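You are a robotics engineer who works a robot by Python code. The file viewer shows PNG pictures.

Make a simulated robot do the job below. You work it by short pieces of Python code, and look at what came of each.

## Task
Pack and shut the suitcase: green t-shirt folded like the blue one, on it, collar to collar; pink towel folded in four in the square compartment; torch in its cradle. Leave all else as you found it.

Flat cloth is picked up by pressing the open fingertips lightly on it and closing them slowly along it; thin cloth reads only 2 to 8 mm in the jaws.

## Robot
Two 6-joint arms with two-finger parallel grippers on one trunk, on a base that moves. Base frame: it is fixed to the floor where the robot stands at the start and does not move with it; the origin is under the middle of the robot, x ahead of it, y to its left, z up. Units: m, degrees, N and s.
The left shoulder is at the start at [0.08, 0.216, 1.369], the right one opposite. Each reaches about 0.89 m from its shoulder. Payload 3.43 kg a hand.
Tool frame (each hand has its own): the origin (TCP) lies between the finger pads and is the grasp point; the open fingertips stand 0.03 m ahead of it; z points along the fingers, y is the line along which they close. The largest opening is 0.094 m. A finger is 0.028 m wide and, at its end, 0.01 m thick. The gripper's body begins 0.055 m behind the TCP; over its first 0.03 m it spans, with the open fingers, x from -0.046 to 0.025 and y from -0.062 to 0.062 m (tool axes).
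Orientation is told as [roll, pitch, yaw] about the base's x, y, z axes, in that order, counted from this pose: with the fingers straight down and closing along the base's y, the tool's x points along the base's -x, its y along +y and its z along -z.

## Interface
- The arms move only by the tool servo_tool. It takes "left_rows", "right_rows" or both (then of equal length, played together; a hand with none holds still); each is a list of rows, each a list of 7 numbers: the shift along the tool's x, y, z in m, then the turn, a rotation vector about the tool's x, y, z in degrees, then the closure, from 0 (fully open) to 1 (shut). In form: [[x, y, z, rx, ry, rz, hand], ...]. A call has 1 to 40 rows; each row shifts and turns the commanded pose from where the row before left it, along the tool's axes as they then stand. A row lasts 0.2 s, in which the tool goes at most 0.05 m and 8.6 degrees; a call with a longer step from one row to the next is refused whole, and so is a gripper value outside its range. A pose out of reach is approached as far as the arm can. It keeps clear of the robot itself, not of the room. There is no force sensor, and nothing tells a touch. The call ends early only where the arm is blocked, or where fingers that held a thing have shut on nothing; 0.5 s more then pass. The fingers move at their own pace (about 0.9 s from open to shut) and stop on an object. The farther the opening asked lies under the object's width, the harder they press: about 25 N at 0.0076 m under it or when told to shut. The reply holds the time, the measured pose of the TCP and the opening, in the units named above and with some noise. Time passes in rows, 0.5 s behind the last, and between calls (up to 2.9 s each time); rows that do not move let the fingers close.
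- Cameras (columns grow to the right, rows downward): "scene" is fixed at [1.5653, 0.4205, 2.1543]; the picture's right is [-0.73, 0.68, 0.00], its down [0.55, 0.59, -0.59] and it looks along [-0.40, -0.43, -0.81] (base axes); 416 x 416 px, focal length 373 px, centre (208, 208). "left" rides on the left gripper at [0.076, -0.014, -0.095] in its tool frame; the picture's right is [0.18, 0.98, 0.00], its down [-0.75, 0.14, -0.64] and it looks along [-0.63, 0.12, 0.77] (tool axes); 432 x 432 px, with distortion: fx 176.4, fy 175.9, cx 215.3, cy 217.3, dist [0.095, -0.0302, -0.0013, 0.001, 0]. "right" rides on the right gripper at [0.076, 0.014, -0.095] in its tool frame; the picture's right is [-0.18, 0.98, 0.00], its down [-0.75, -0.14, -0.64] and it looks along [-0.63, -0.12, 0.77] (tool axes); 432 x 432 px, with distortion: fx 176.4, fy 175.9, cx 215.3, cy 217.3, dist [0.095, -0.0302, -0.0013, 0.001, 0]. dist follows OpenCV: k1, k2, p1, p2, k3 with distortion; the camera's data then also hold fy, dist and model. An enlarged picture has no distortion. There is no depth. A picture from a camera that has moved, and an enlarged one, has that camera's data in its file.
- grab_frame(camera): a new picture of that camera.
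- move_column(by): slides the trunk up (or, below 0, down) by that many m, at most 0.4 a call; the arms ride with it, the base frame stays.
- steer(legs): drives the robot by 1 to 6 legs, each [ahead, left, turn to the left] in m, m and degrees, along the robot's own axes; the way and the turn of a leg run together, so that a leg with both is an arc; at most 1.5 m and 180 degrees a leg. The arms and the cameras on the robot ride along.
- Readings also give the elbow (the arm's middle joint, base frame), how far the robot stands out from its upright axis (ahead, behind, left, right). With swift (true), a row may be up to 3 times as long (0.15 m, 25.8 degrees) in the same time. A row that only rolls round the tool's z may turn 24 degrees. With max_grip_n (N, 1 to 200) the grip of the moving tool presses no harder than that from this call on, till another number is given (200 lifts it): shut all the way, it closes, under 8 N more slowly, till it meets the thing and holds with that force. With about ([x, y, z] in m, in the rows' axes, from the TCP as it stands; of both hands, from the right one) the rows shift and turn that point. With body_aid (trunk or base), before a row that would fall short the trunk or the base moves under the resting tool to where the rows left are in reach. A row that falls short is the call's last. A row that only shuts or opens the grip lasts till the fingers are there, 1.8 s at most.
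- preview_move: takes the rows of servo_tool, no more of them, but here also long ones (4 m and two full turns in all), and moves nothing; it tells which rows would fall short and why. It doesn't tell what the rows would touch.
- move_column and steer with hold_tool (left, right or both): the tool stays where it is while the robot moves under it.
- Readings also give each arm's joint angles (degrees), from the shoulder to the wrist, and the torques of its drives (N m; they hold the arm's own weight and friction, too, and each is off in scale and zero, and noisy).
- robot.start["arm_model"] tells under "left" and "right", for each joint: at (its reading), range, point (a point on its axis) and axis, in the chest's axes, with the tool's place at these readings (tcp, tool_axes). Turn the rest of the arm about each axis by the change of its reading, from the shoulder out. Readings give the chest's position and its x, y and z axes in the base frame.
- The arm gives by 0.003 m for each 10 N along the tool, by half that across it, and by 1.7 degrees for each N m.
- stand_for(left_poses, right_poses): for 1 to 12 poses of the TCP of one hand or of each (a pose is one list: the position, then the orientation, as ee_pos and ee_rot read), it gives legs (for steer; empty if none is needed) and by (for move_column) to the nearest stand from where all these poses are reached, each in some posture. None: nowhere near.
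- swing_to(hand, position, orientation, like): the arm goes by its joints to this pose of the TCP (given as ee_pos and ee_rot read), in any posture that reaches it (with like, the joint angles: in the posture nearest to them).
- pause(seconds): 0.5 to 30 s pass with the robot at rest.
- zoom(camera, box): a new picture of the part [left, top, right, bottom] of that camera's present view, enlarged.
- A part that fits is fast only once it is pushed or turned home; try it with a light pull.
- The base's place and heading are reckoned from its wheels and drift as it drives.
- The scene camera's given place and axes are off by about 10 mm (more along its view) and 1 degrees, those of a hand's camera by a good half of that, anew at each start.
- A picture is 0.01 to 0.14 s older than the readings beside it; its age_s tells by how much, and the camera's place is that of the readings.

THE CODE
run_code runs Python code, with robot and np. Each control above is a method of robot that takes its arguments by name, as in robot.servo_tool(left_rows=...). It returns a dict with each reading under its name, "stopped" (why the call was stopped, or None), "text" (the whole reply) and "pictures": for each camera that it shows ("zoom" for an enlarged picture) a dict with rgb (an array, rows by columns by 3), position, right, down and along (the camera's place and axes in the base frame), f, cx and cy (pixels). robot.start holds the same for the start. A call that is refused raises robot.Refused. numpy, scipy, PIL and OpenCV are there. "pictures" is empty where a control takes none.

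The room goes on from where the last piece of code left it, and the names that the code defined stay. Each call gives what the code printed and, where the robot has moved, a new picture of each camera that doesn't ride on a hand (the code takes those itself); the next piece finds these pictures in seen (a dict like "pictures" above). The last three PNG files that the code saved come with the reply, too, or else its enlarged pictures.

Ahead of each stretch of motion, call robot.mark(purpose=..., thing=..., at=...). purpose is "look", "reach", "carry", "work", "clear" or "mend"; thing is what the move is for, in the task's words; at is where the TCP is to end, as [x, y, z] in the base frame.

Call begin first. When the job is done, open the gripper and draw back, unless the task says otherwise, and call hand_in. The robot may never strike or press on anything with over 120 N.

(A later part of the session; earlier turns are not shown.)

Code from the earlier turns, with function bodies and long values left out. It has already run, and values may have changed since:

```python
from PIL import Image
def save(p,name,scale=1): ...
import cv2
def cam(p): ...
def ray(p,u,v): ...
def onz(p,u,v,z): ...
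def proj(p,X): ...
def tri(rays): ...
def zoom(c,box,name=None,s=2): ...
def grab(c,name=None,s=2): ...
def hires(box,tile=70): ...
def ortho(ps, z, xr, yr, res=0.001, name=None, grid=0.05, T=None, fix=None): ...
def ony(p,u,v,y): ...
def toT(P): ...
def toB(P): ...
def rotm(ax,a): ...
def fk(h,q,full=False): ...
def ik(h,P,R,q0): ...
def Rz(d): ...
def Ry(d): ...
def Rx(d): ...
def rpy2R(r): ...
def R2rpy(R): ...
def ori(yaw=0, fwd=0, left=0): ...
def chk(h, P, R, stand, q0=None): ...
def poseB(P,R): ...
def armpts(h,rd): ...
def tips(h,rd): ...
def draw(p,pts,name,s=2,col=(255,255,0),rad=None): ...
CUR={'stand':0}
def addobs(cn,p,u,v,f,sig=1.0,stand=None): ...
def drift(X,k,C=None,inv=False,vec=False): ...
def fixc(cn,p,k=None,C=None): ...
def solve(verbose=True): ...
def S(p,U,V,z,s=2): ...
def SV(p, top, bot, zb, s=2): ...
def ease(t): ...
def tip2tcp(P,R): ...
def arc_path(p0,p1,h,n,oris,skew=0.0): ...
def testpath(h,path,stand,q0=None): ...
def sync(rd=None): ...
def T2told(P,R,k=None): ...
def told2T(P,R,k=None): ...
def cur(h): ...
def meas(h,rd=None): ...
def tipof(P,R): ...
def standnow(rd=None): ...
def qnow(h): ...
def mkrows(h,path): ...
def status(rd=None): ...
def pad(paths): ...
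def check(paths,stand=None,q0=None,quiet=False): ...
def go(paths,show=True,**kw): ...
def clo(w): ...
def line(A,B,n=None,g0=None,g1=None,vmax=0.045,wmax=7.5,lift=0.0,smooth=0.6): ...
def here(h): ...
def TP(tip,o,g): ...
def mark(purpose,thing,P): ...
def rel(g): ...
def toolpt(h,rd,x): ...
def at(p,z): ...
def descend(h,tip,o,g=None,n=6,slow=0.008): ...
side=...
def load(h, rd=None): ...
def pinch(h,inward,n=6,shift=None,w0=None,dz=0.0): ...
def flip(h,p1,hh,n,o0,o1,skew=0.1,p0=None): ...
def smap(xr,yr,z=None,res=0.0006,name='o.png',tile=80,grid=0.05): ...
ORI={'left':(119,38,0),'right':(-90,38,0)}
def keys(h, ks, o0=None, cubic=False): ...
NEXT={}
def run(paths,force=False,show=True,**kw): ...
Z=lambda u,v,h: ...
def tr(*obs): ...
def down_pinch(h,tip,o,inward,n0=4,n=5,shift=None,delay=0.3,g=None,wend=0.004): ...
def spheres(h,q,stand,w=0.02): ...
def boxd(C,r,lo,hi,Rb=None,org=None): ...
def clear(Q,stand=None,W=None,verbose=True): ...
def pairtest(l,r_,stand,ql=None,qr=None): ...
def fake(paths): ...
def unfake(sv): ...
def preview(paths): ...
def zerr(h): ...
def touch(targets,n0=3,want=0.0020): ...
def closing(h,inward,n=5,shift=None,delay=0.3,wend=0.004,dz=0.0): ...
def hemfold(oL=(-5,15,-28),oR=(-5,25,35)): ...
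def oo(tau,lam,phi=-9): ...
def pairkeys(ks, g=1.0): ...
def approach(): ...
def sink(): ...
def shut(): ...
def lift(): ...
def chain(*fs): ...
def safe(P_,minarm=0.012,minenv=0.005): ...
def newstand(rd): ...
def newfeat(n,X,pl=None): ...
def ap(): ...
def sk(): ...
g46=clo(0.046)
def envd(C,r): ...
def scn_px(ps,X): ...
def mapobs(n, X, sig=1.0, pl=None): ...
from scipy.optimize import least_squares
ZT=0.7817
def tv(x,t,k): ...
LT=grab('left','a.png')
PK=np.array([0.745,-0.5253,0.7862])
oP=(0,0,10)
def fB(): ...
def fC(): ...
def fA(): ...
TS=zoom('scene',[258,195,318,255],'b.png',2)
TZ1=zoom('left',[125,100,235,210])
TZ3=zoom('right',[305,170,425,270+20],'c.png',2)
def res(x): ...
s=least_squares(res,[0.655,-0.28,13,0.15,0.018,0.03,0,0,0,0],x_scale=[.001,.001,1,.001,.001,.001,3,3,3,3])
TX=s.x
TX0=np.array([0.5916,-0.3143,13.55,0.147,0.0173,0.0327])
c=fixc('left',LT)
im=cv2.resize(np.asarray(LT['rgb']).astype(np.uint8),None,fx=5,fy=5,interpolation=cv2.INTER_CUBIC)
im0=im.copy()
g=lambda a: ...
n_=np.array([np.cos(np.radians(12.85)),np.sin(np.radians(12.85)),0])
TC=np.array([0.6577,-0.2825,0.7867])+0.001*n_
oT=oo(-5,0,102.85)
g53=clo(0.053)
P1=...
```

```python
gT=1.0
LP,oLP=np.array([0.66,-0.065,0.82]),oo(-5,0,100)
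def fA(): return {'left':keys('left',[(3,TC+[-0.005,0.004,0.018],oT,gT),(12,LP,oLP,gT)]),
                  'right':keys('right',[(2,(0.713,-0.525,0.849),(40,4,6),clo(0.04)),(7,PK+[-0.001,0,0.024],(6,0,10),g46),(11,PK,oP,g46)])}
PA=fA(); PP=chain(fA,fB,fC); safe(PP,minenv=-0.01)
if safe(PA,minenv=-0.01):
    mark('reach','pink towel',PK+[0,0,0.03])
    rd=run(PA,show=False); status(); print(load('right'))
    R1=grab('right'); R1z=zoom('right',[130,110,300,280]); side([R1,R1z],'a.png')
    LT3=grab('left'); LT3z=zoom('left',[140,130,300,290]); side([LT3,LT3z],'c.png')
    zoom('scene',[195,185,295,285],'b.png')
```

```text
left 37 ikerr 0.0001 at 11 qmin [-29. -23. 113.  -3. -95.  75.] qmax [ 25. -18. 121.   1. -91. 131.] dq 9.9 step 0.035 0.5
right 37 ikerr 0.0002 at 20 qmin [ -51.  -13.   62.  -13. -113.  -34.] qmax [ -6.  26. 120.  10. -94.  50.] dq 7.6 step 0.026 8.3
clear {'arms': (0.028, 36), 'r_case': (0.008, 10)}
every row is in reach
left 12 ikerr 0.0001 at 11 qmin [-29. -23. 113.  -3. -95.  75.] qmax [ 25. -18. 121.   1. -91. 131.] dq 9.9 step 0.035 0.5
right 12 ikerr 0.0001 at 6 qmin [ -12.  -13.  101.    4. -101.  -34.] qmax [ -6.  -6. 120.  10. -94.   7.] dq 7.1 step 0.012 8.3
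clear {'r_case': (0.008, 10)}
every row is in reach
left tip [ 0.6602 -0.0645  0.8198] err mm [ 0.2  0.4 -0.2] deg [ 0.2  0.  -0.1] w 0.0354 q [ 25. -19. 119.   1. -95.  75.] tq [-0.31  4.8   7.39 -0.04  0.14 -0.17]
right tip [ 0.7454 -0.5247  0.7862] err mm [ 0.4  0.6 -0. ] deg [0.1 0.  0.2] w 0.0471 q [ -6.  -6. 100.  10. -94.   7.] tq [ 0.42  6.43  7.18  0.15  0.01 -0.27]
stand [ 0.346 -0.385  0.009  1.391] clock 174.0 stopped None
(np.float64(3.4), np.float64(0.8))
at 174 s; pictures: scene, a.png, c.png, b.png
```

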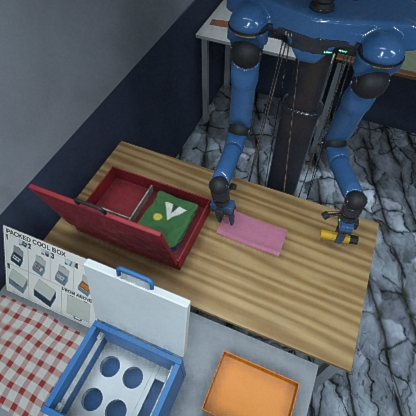

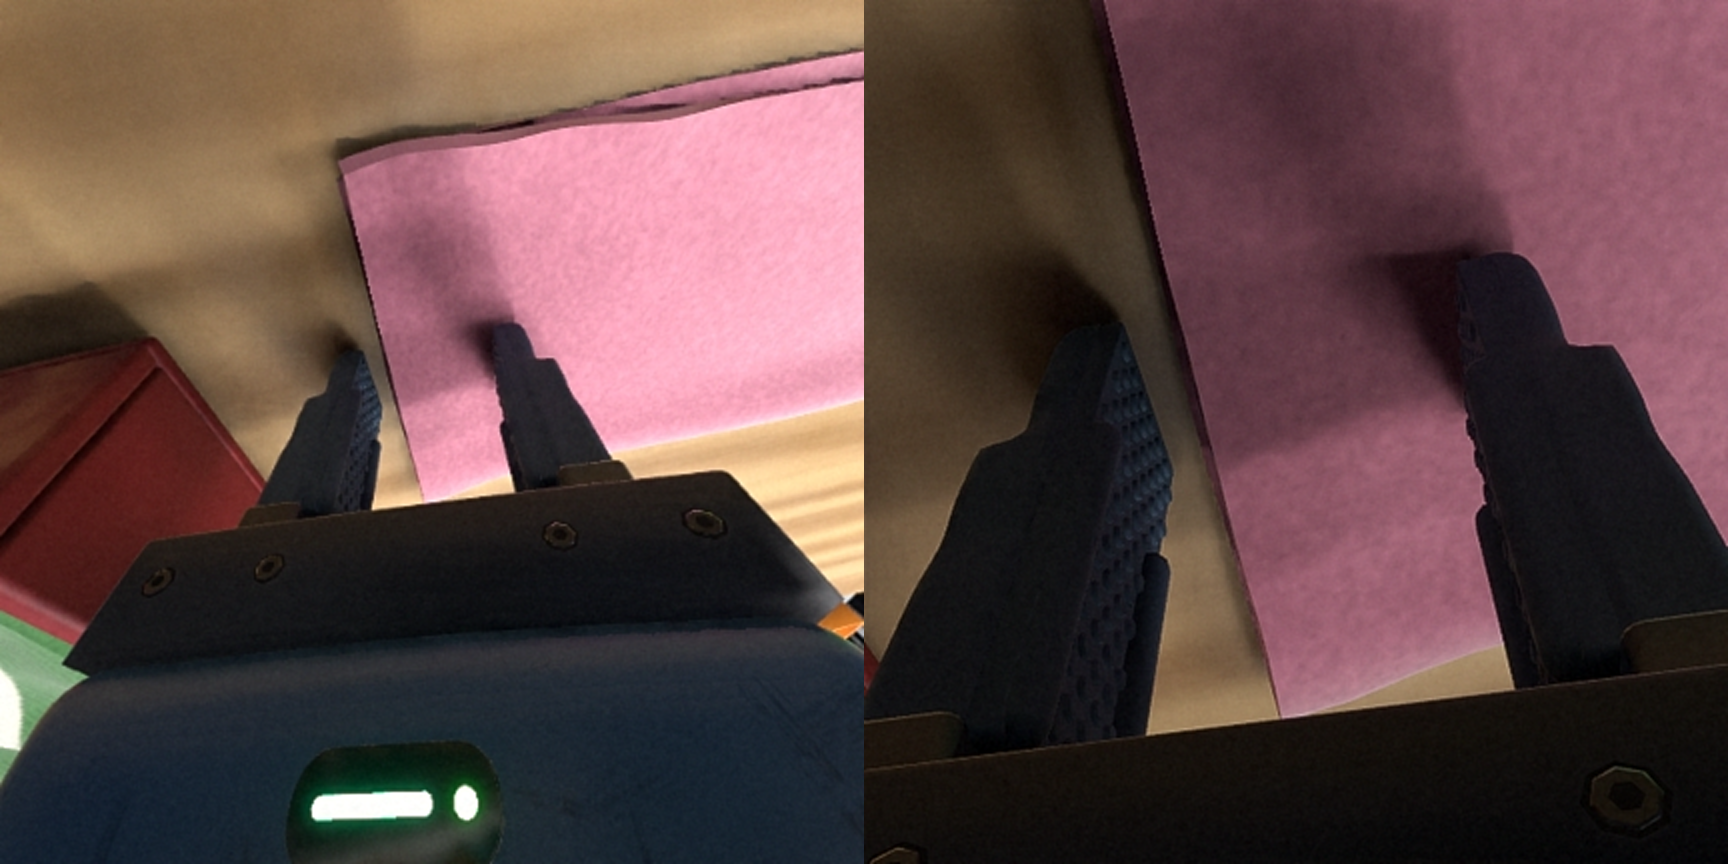

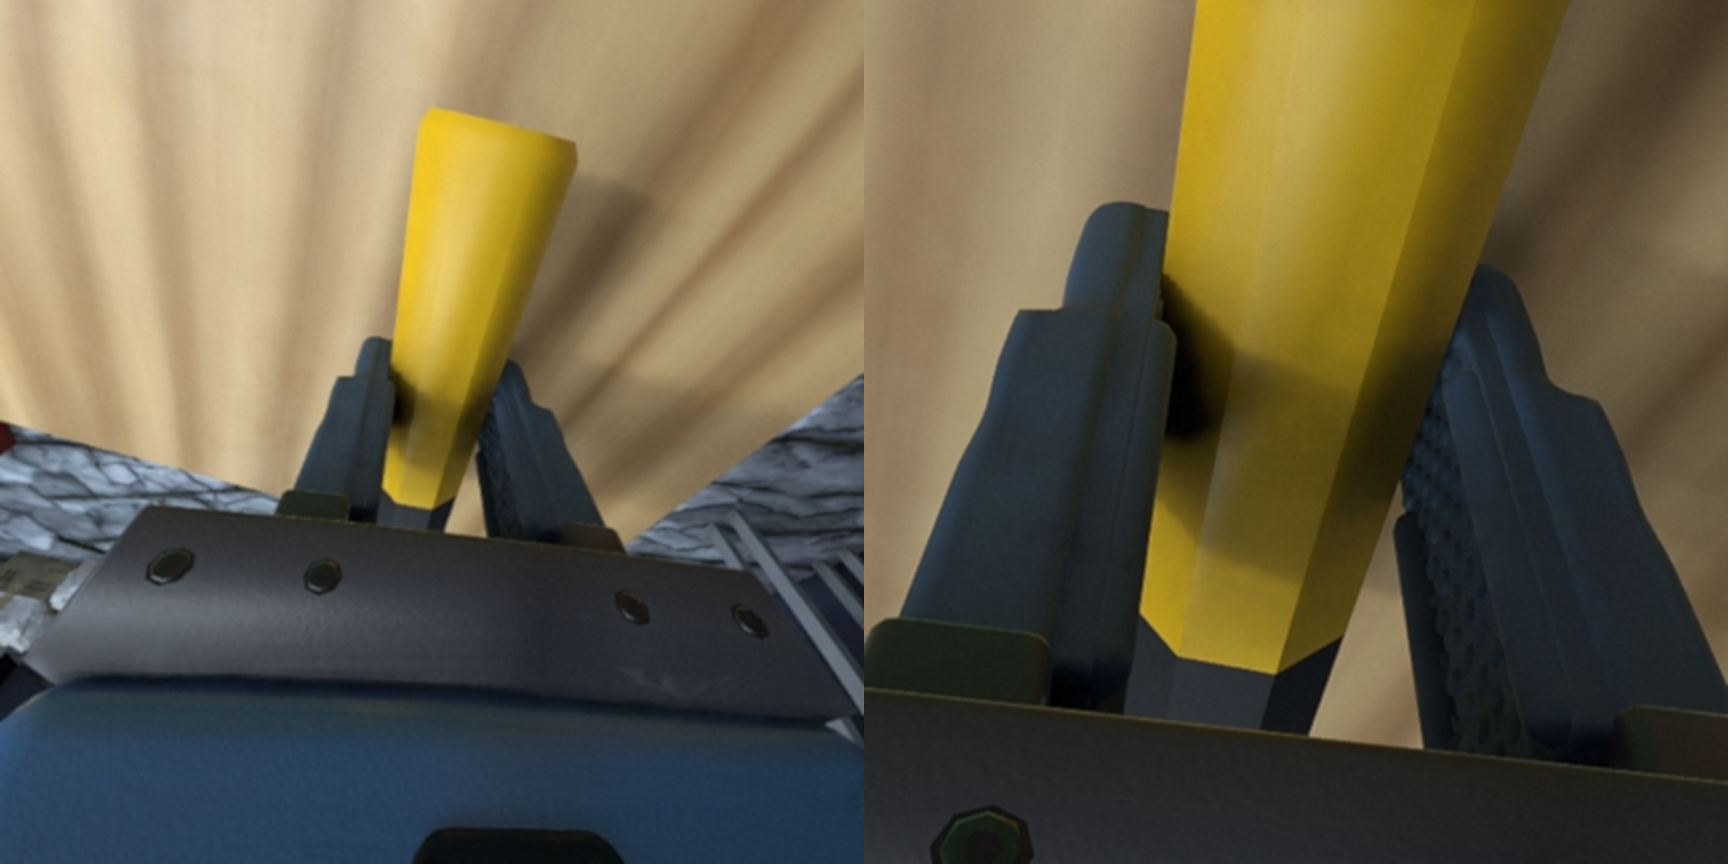

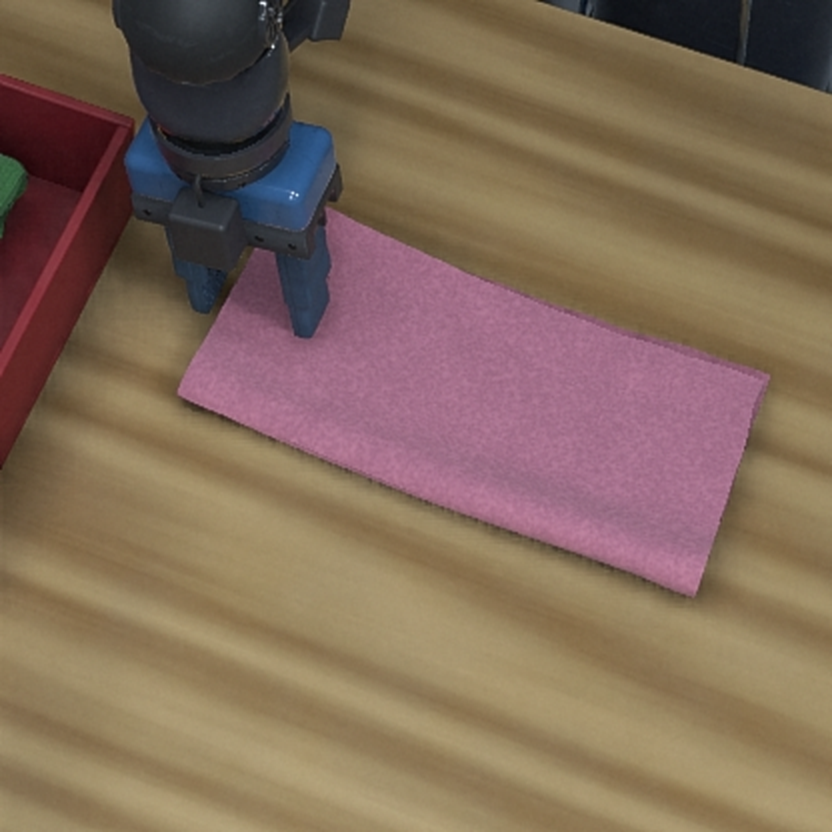

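```python
p=closing('right',[0,1,0],n=7,wend=0.009,dz=0.0)
dzs=[-0.0012,-0.0012,-0.0008,-0.0002,0.0005,0.001,0.0014,0.0014,0.0014]
p=[(P+[0,0,d],R_,g) for (P,R_,g),d in zip(p,dzs)]
for q in p: print(tipof(q[0],q[1]).round(4),round((1-q[2])*0.094,3))
NEXT['right']=ORI['right']
rd=run({'right':p},show=False); status(); print(load('right'))
R1=grab('right'); R1z=zoom('right',[130,110,300,280]); side([R1,R1z],'a.png')
zoom('scene',[195,185,295,285],'b.png')
```

```text
[ 0.745 -0.523  0.785] 0.039
[ 0.745  -0.5197  0.785 ] 0.033
[ 0.745  -0.5164  0.7854] 0.026
[ 0.745  -0.5131  0.786 ] 0.02
[ 0.745  -0.5099  0.7867] 0.013
[ 0.745  -0.5068  0.7872] 0.007
[ 0.745  -0.5068  0.7876] 0.0
[ 0.745  -0.5068  0.7876] 0.0
[ 0.745  -0.5068  0.7876] 0.0
left tip [ 0.66   -0.0646  0.8198] err mm [ 0.   0.3 -0.2] deg [ 0.2  0.  -0.1] w 0.0354 q [ 25. -19. 119.   1. -95.  75.] tq [-0.81  4.35  6.94 -0.01  0.19 -0.2 ]
right tip [ 0.7454 -0.5065  0.7899] err mm [0.4 0.3 2.3] deg [-0.  -0.   0.1] w 0.0087 q [-10.  -5. 101.  10. -94.  10.] tq [ 0.31  5.56  5.3  -0.05  0.08 -0.24]
stand [ 0.345 -0.385  0.009  1.391] clock 176.6 stopped None
(np.float64(6.5), np.float64(6.6))
at 177 s; pictures: scene, a.png, b.png
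```

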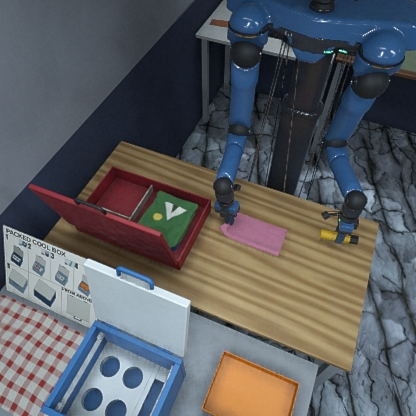

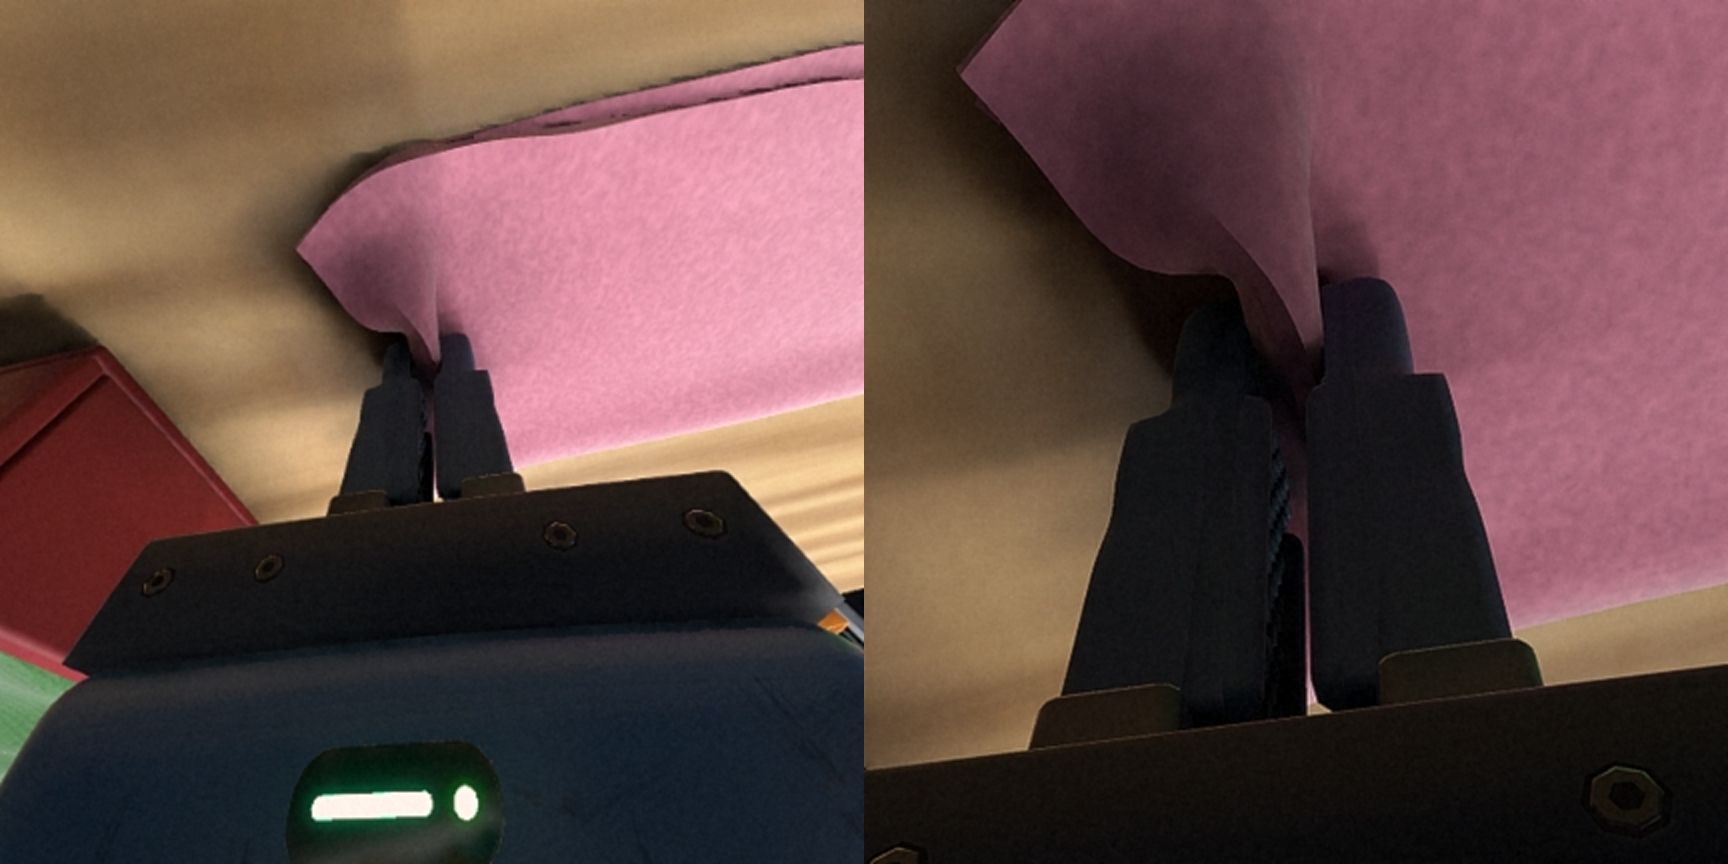

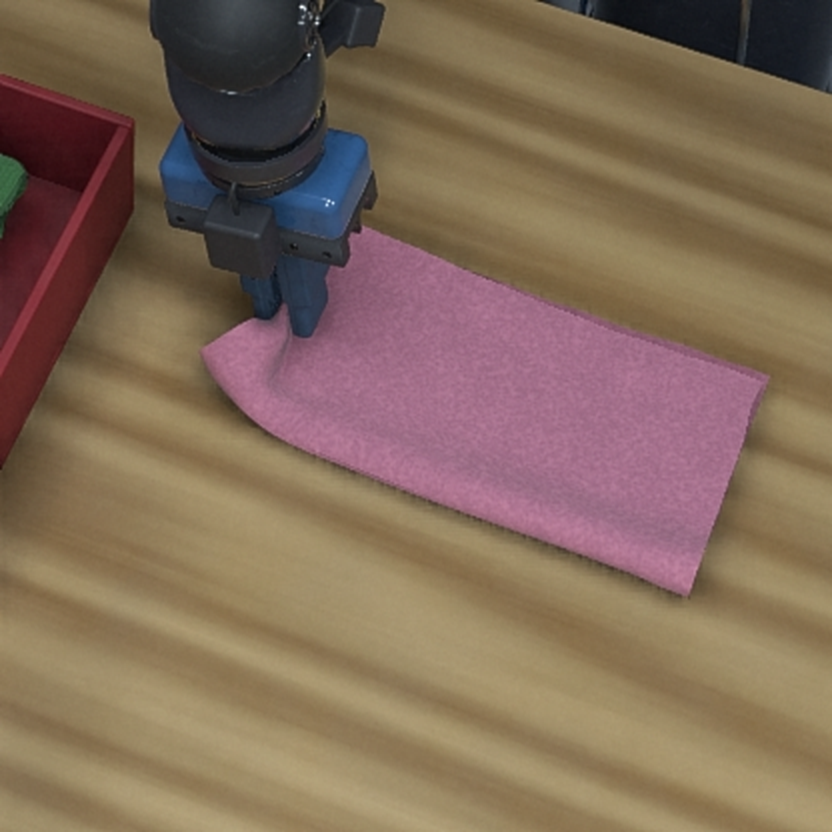

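```python
PC={'right':keys('right',[(2,(0.745,-0.492,0.812),(0,0,8),1),(5,(0.746,-0.445,0.853),(0,0,0),1),(8,(0.747,-0.395,0.867),(0,0,-9),1)])}
if safe(PC,minenv=-0.01):
    mark('work','pink towel',(0.749,-0.305,0.836))
    rd=run(PC,show=False); status()
    R1=grab('right'); R1z=zoom('right',[100,60,340,300]); side([R1,R1z],'a.png')
    S1=zoom('scene',[205,180,305,280],'b.png')
```

```text
right 8 ikerr 0.0002 at 0 qmin [ -37.   -5.   99.   -8. -113.   12.] qmax [-11.   8. 107.   9. -95.  34.] dq 4.8 step 0.024 3.7
clear {'r_case': (0.035, 0)}
every row is in reach
left tip [ 0.6604 -0.0646  0.8197] err mm [ 0.4  0.3 -0.3] deg [ 0.2  0.  -0.1] w 0.0354 q [ 25. -19. 119.   1. -95.  75.] tq [-0.91  4.55  7.59  0.    0.14 -0.2 ]
right tip [ 0.7471 -0.3942  0.8676] err mm [0.1 0.6 0.7] deg [ 0.3 -0.  -0.1] w 0.0084 q [ -37.    8.  100.   -8. -113.   34.] tq [ 0.33 10.66  7.13 -0.21 -0.14 -0.21]
stand [ 0.346 -0.385  0.009  1.391] clock 178.6 stopped None
at 179 s; pictures: scene, a.png, b.png
```

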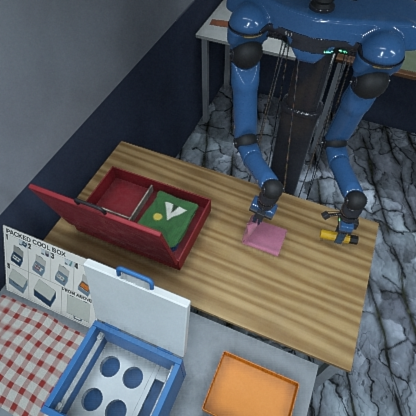

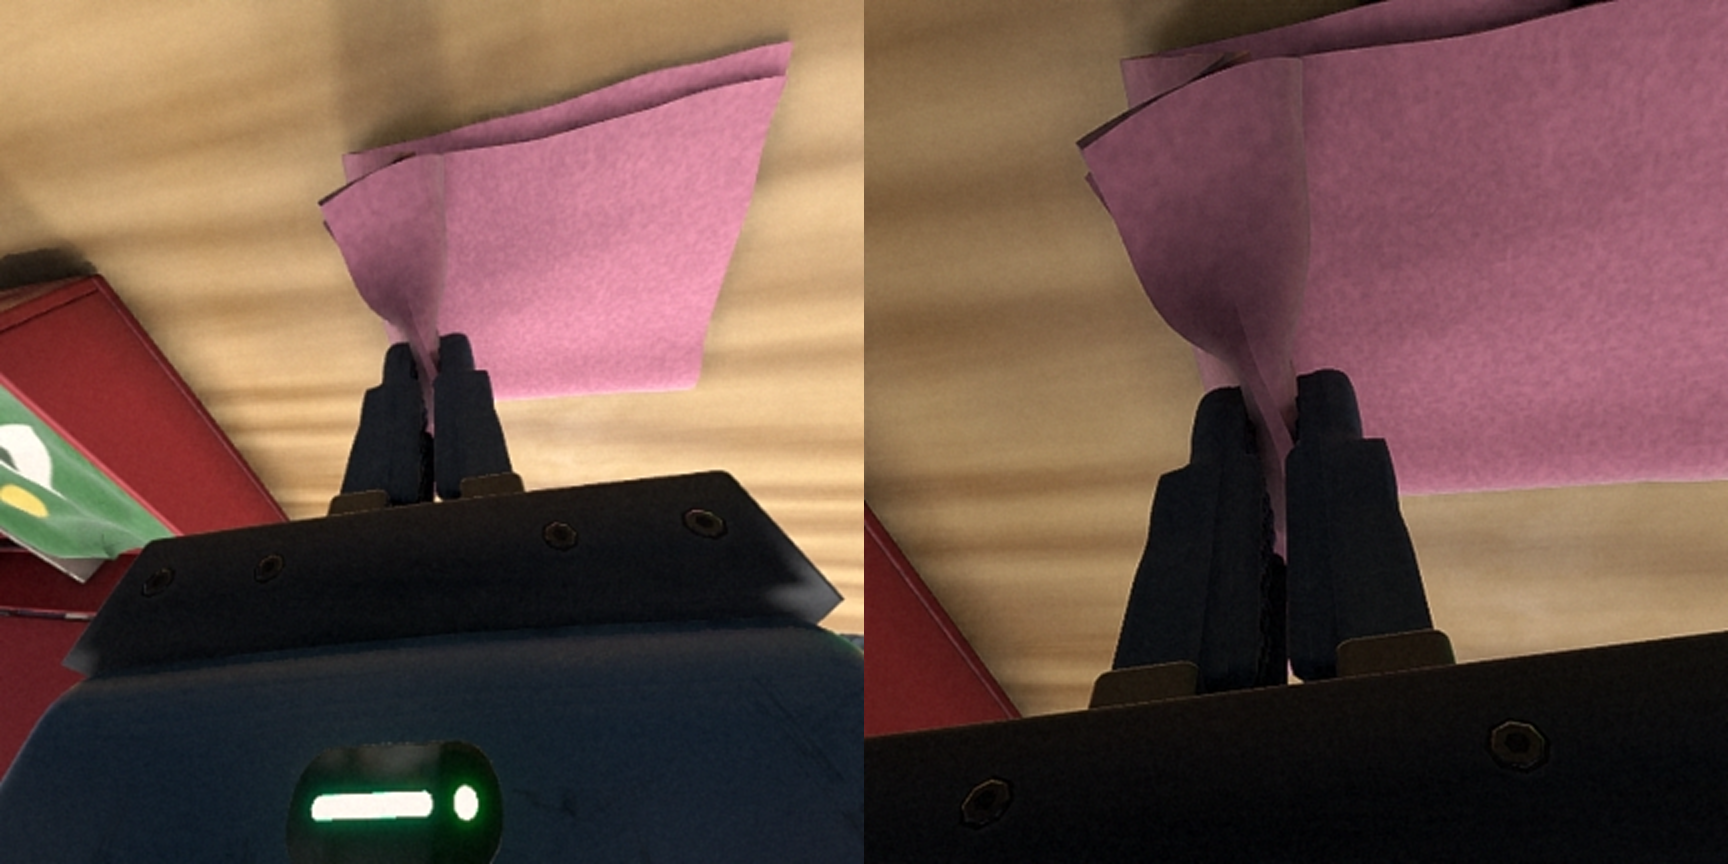

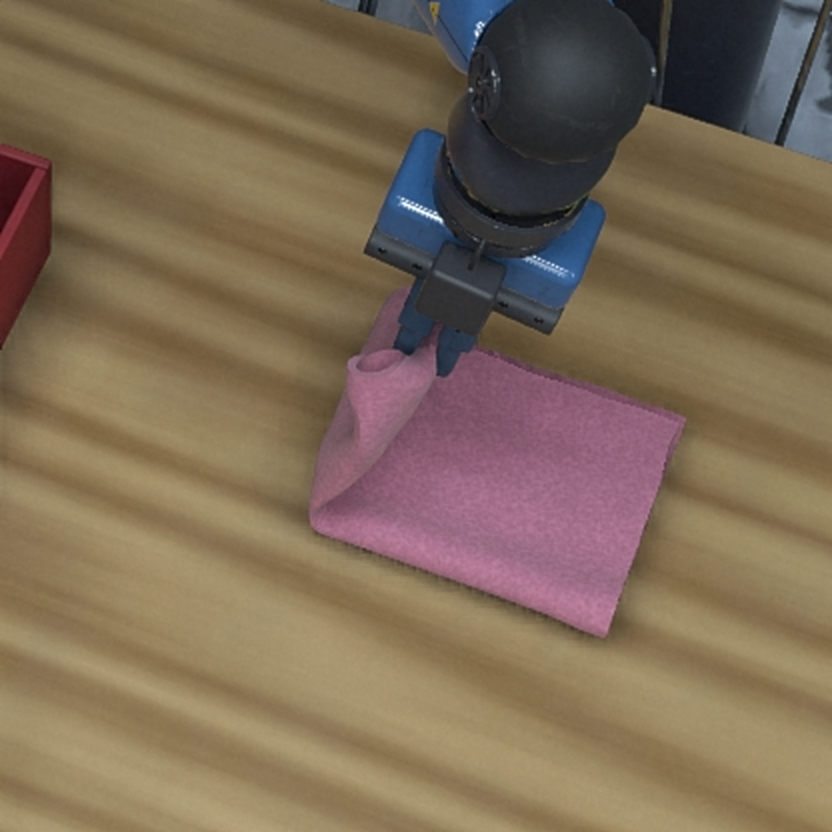

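```python
print(S(S1,685,420,ZT+0.005),S(S1,605,637,ZT+0.006))
PC={'right':keys('right',[(3,(0.749,-0.352,0.848),(0,0,-16),1),(7,(0.750,-0.312,0.812),(0,0,-22),1)])}
if safe(PC,minenv=-0.01):
    rd=run(PC,show=False); status()
    R1=grab('right'); R1z=zoom('right',[100,40,340,280]); side([R1,R1z],'a.png')
    S1=zoom('scene',[225,195,305,275],'b.png')
```

```text
[ 0.68378487 -0.26832217  0.7867    ] [ 0.82169735 -0.26807017  0.7877    ]
right 7 ikerr 0.0002 at 6 qmin [ -49.   10.   65.  -15. -113.   36.] qmax [ -39.   24.   97.   -9. -105.   47.] dq 6.6 step 0.021 3.0
clear {'arms': (0.057, 6)}
every row is in reach
left tip [ 0.6604 -0.0647  0.8197] err mm [ 0.5  0.2 -0.3] deg [ 0.2  0.  -0.1] w 0.0354 q [ 25. -19. 119.   1. -95.  75.] tq [-0.63  4.95  7.65 -0.02  0.13 -0.16]
right tip [ 0.7502 -0.3115  0.8117] err mm [ 0.1  0.4 -0.3] deg [ 0.1 -0.3 -0.2] w 0.0081 q [ -49.   24.   65.  -15. -105.   48.] tq [ 0.57 15.36  7.   -0.46 -0.38 -0.25]
stand [ 0.346 -0.385  0.009  1.391] clock 180.6 stopped None
at 181 s; pictures: scene, a.png, b.png
```

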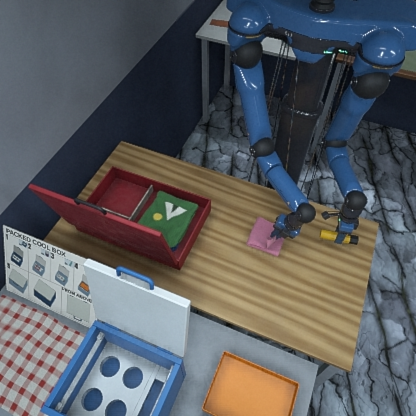

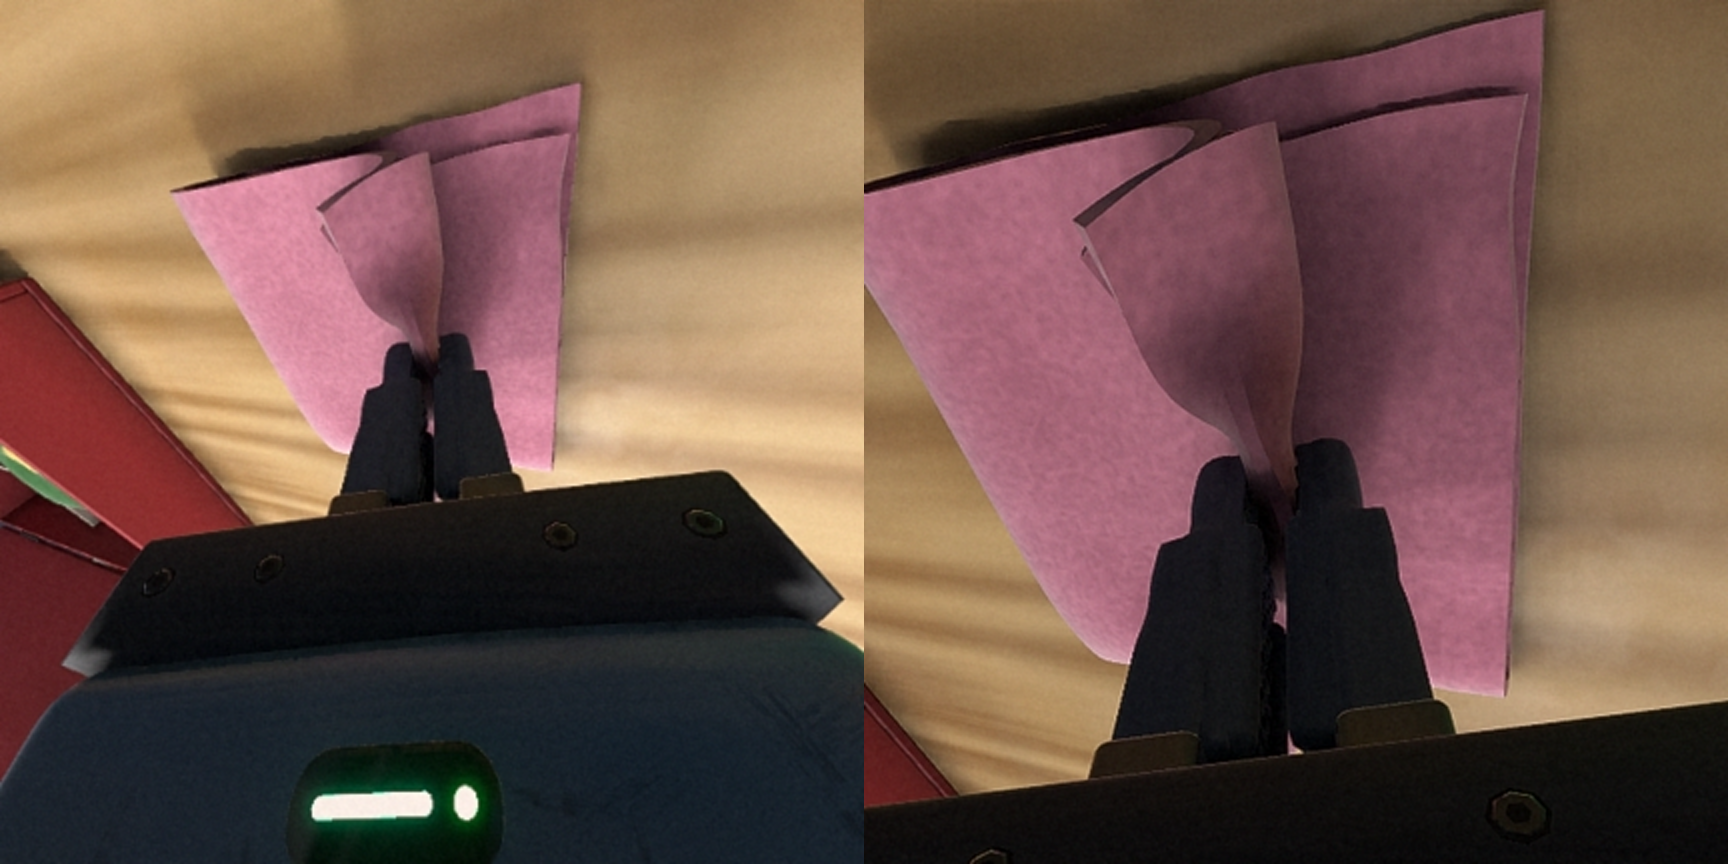

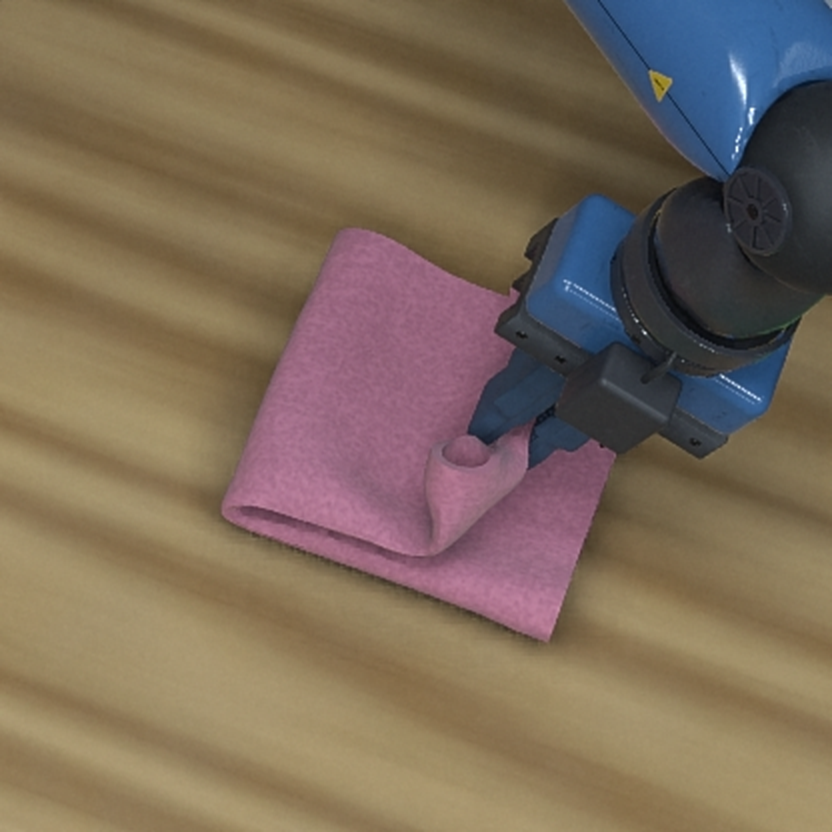

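```python
print('far crease',S(S1,221,512,ZT+0.012),'near crease',S(S1,338,233,ZT+0.018),'mid crease',S(S1,272,378,ZT+0.016),'far left',S(S1,549,641,ZT+0.006), 'flap far bend',S(S1,432,555,ZT+0.022))
c=fixc('right',R1)
for n,(u,v,z) in {'near crease':(172,190,0.015),'near left':(581,84,0.004),'far left':(553,469,0.01),'far crease':(335,448,0.022),'bend':(383,154,0.02)}.items(): print(n,toT(onz(c,u/2,v/2,ZT+z)).round(4))
```

```text
far crease [ 0.82251743 -0.40564716  0.7937    ] near crease [ 0.68010374 -0.40659419  0.7997    ] mid crease [ 0.7572887  -0.40789389  0.7977    ] far left [ 0.82191142 -0.26766986  0.7877    ] flap far bend [ 0.8130192  -0.32126053  0.8037    ]
near crease [ 0.6809 -0.4175  0.7967]
near left [ 0.6799 -0.2667  0.7857]
far left [ 0.8179 -0.2672  0.7917]
far crease [ 0.8131 -0.3939  0.8037]
bend [ 0.6831 -0.3182  0.8017]
at 181 s; pictures: none, as the robot has not moved
```

```python
g24=clo(0.024)
PC={'right':keys('right',[(3,(0.7505,-0.298,0.807),(0,0,-23),1),(5,(0.7505,-0.296,0.807),(0,0,-22),g24),(6,(0.7505,-0.294,0.807),(0,0,-21),g24),(10,(0.7505,-0.258,0.812),(0,0,-13),g24),(12,(0.7505,-0.252,0.828),(0,0,-10),g24)])}
if safe(PC,minenv=-0.01):
    rd=run(PC,show=False); status()
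    R1=grab('right'); R1z=zoom('right',[20,40,260,280]); side([R1,R1z],'a.png')
    S1=zoom('scene',[225,195,305,275],'b.png')
```

```text
right 12 ikerr 0.0002 at 8 qmin [ -51.   25.   59.  -15. -105.   48.] qmax [-50.  27.  68.  -6. -99.  50.] dq 3.1 step 0.01 2.3
clear {'arms': (0.028, 10)}
every row is in reach
left tip [ 0.6604 -0.0647  0.8197] err mm [ 0.5  0.2 -0.3] deg [ 0.2  0.  -0.1] w 0.0354 q [ 25. -19. 119.   1. -95.  75.] tq [-0.94  3.96  7.5  -0.03  0.1  -0.19]
right tip [ 0.7512 -0.2519  0.8283] err mm [0.7 0.1 0.3] deg [ 0. -0. -0.] w 0.0243 q [ -50.   25.   68.   -6. -101.   49.] tq [ 0.22 16.95  6.65 -0.25 -0.22 -0.25]
stand [ 0.346 -0.385  0.009  1.391] clock 183.4 stopped None
at 183 s; pictures: scene, a.png, b.png
```

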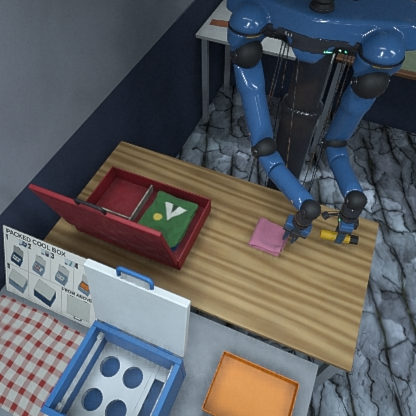

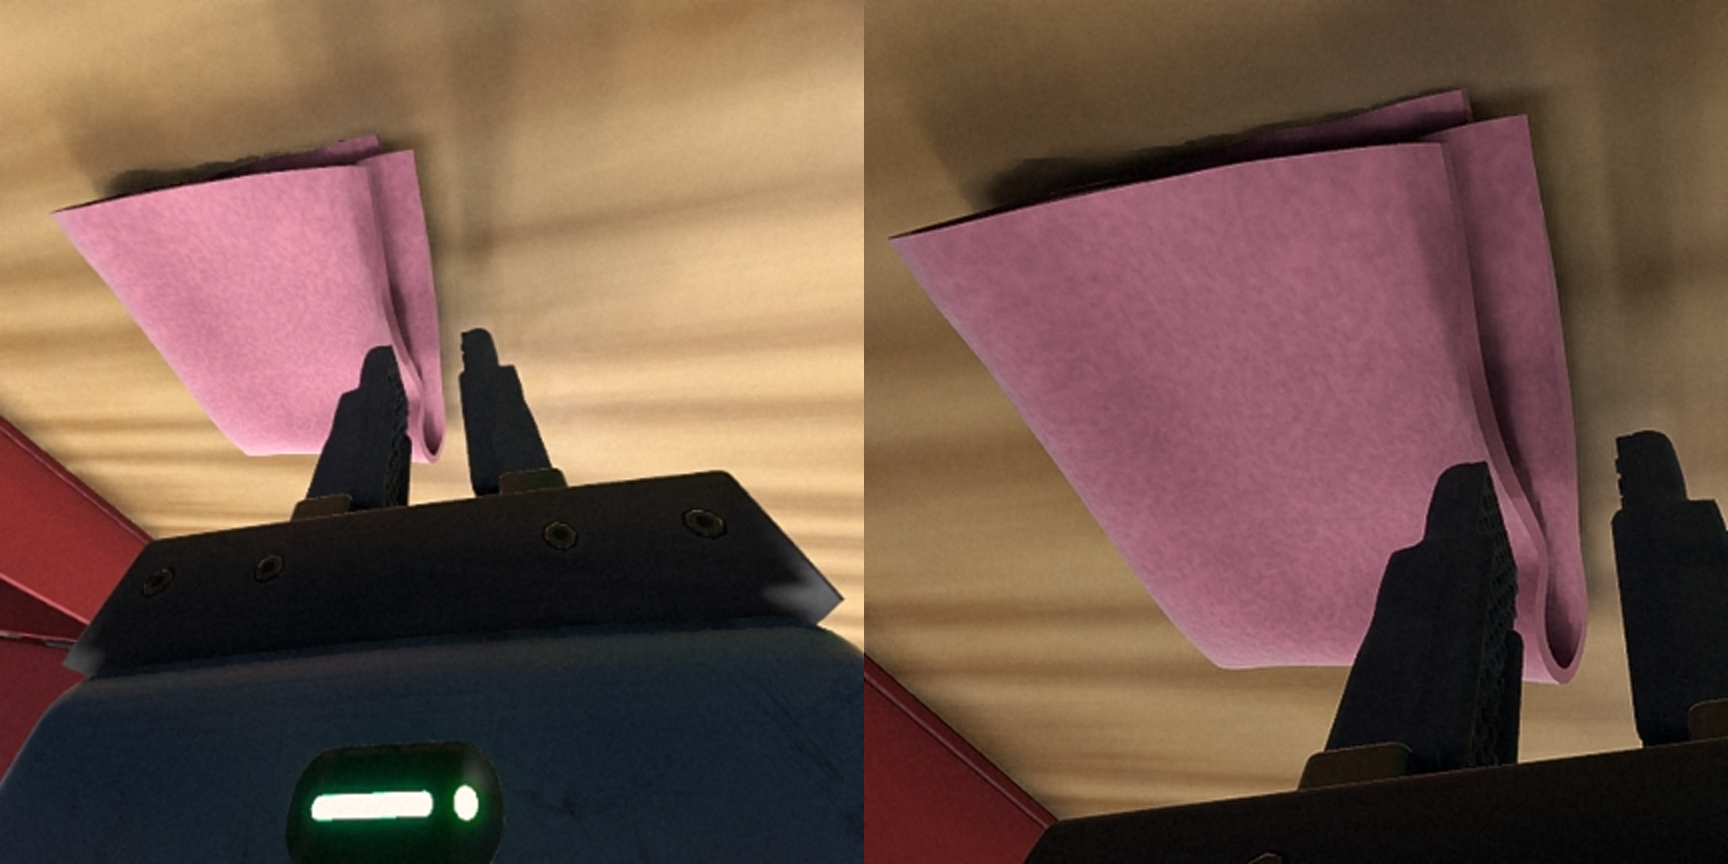

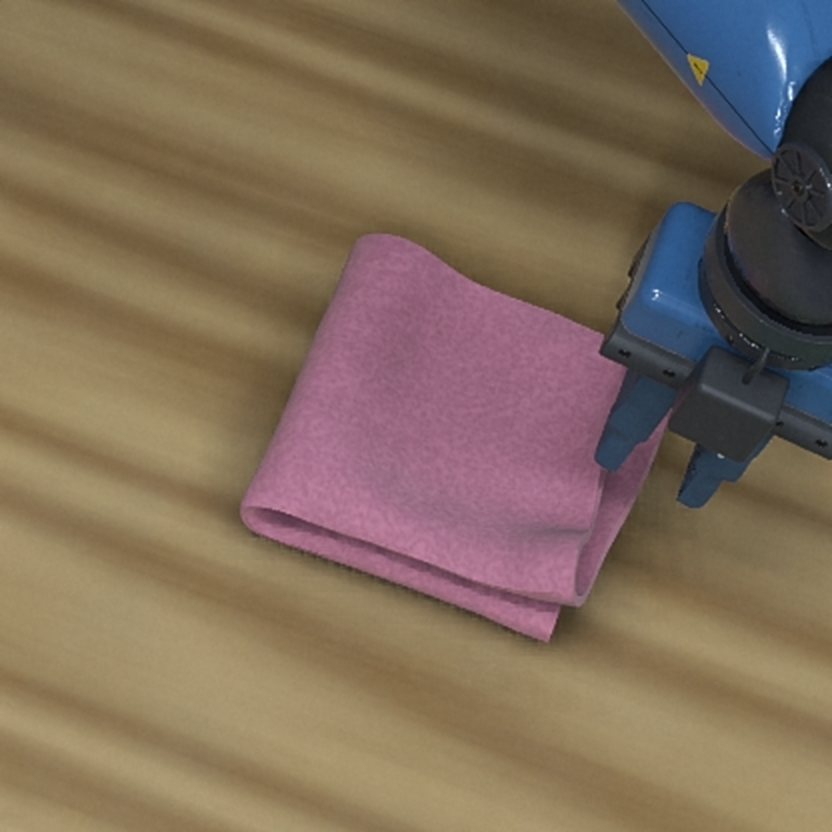

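```python
k=CUR['stand']
print('far crease',tr(('scene',S1,k,243,505,2),('right',R1z,k,1222-864,666,2)))
print('near crease',tr(('scene',S1,k,360,237,2),('right',R1z,k,890-864,238,2)))
print('far end top',tr(('scene',S1,k,577,603,2),('right',R1z,k,1566-864,682,2)))
c=fixc('right',R1z)
for n,(u,v,z) in {'L1':(1466,90,0.004),'L3':(1526,115,0.016),'L4':(1441,144,0.022)}.items(): print(n,toT(onz(c,(u-864)/2,v/2,ZT+z)).round(4))
print('far low',S(S1,549,641,ZT+0.006))
raw,ps=smap((0.65,0.85),(-0.43,-0.23),ZT+0.018,0.0003,'map.png',60,0.02)
```

```text
far crease (array([ 0.82 , -0.398,  0.018]), array([0.0003, 0.0003]))
near crease (array([ 0.682, -0.397,  0.024]), array([0.001, 0.001]))
far end top (array([ 0.816, -0.264,  0.032]), array([0.0018, 0.0018]))
L1 [ 0.6798 -0.2658  0.7857]
L3 [ 0.6852 -0.2521  0.7977]
L4 [ 0.6864 -0.2674  0.8037]
far low [ 0.82191142 -0.26766986  0.7877    ]
at 183 s; pictures: map.png
```

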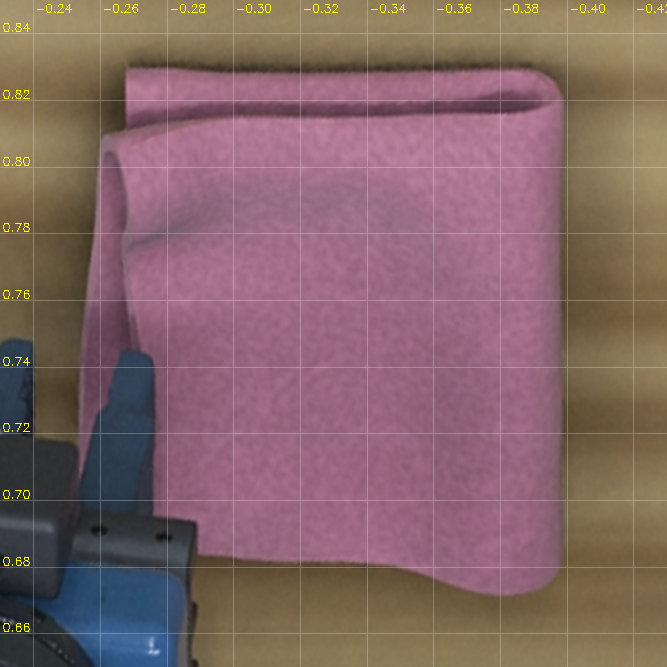

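```python
g48=clo(0.048)
def atI(I,th,w): return np.array(I)-w/2*np.array([0,np.cos(np.radians(th)),np.sin(np.radians(th))])
I0=np.array([0.751,-0.359,ZT+0.0172]); PK=atI(I0,18,0.048); print(PK)
PD={'right':keys('right',[(3,(0.751,-0.30,0.845),(0,0,-1),clo(0.034)),(7,PK+[0,-0.001,0.045],(0,0,16),g48),(9,PK+[0,-0.001,0.02],(0,0,18),g48),(12,PK,(0,0,18),g48)])}
for q in PD['right']: print(tipof(q[0],q[1]).round(4),round((1-q[2])*0.094,3))
if safe(PD,minenv=-0.01):
    mark('reach','pink towel',PK+[0,-0.009,0.029])
    rd=run(PD,show=False); status(); print(load('right'))
    R1=grab('right'); R1z=zoom('right',[130,60,370,300]); side([R1,R1z],'a.png')
    S1=zoom('scene',[225,195,305,275],'b.png')
```

```text
[ 0.751      -0.38182536  0.79148359]
[ 0.7506 -0.2605  0.8324] 0.027
[ 0.7509 -0.2796  0.8406] 0.031
[ 0.751 -0.3    0.845] 0.034
[ 0.751  -0.323   0.8444] 0.037
[ 0.751  -0.3504  0.8427] 0.041
[ 0.751  -0.3732  0.84  ] 0.044
[ 0.751  -0.3828  0.8365] 0.048
[ 0.751  -0.3828  0.8252] 0.048
[ 0.751  -0.3828  0.8115] 0.048
[ 0.751  -0.3826  0.8024] 0.048
[ 0.751  -0.3821  0.7947] 0.048
[ 0.751  -0.3818  0.7915] 0.048
right 12 ikerr 0.0001 at 9 qmin [ -49.   -0.   72.   -6. -103.   24.] qmax [-24.  23. 102.  16. -87.  48.] dq 8.3 step 0.03 5.2
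clear {'arms': (0.041, 0)}
every row is in reach
left tip [ 0.6604 -0.0648  0.8198] err mm [ 0.4  0.1 -0.2] deg [ 0.2  0.  -0.1] w 0.0354 q [ 25. -19. 119.   1. -95.  75.] tq [-1.58  4.69  7.56 -0.03  0.14 -0.17]
right tip [ 0.7513 -0.3816  0.7913] err mm [ 0.4  0.2 -0.2] deg [-0.   0.2  0.2] w 0.0483 q [-24.   0.  94.  16. -87.  24.] tq [ 0.73  9.07  7.43  0.32  0.08 -0.25]
stand [ 0.346 -0.385  0.009  1.391] clock 186.1 stopped None
(np.float64(1.0), np.float64(0.4))
at 186 s; pictures: scene, a.png, b.png
```

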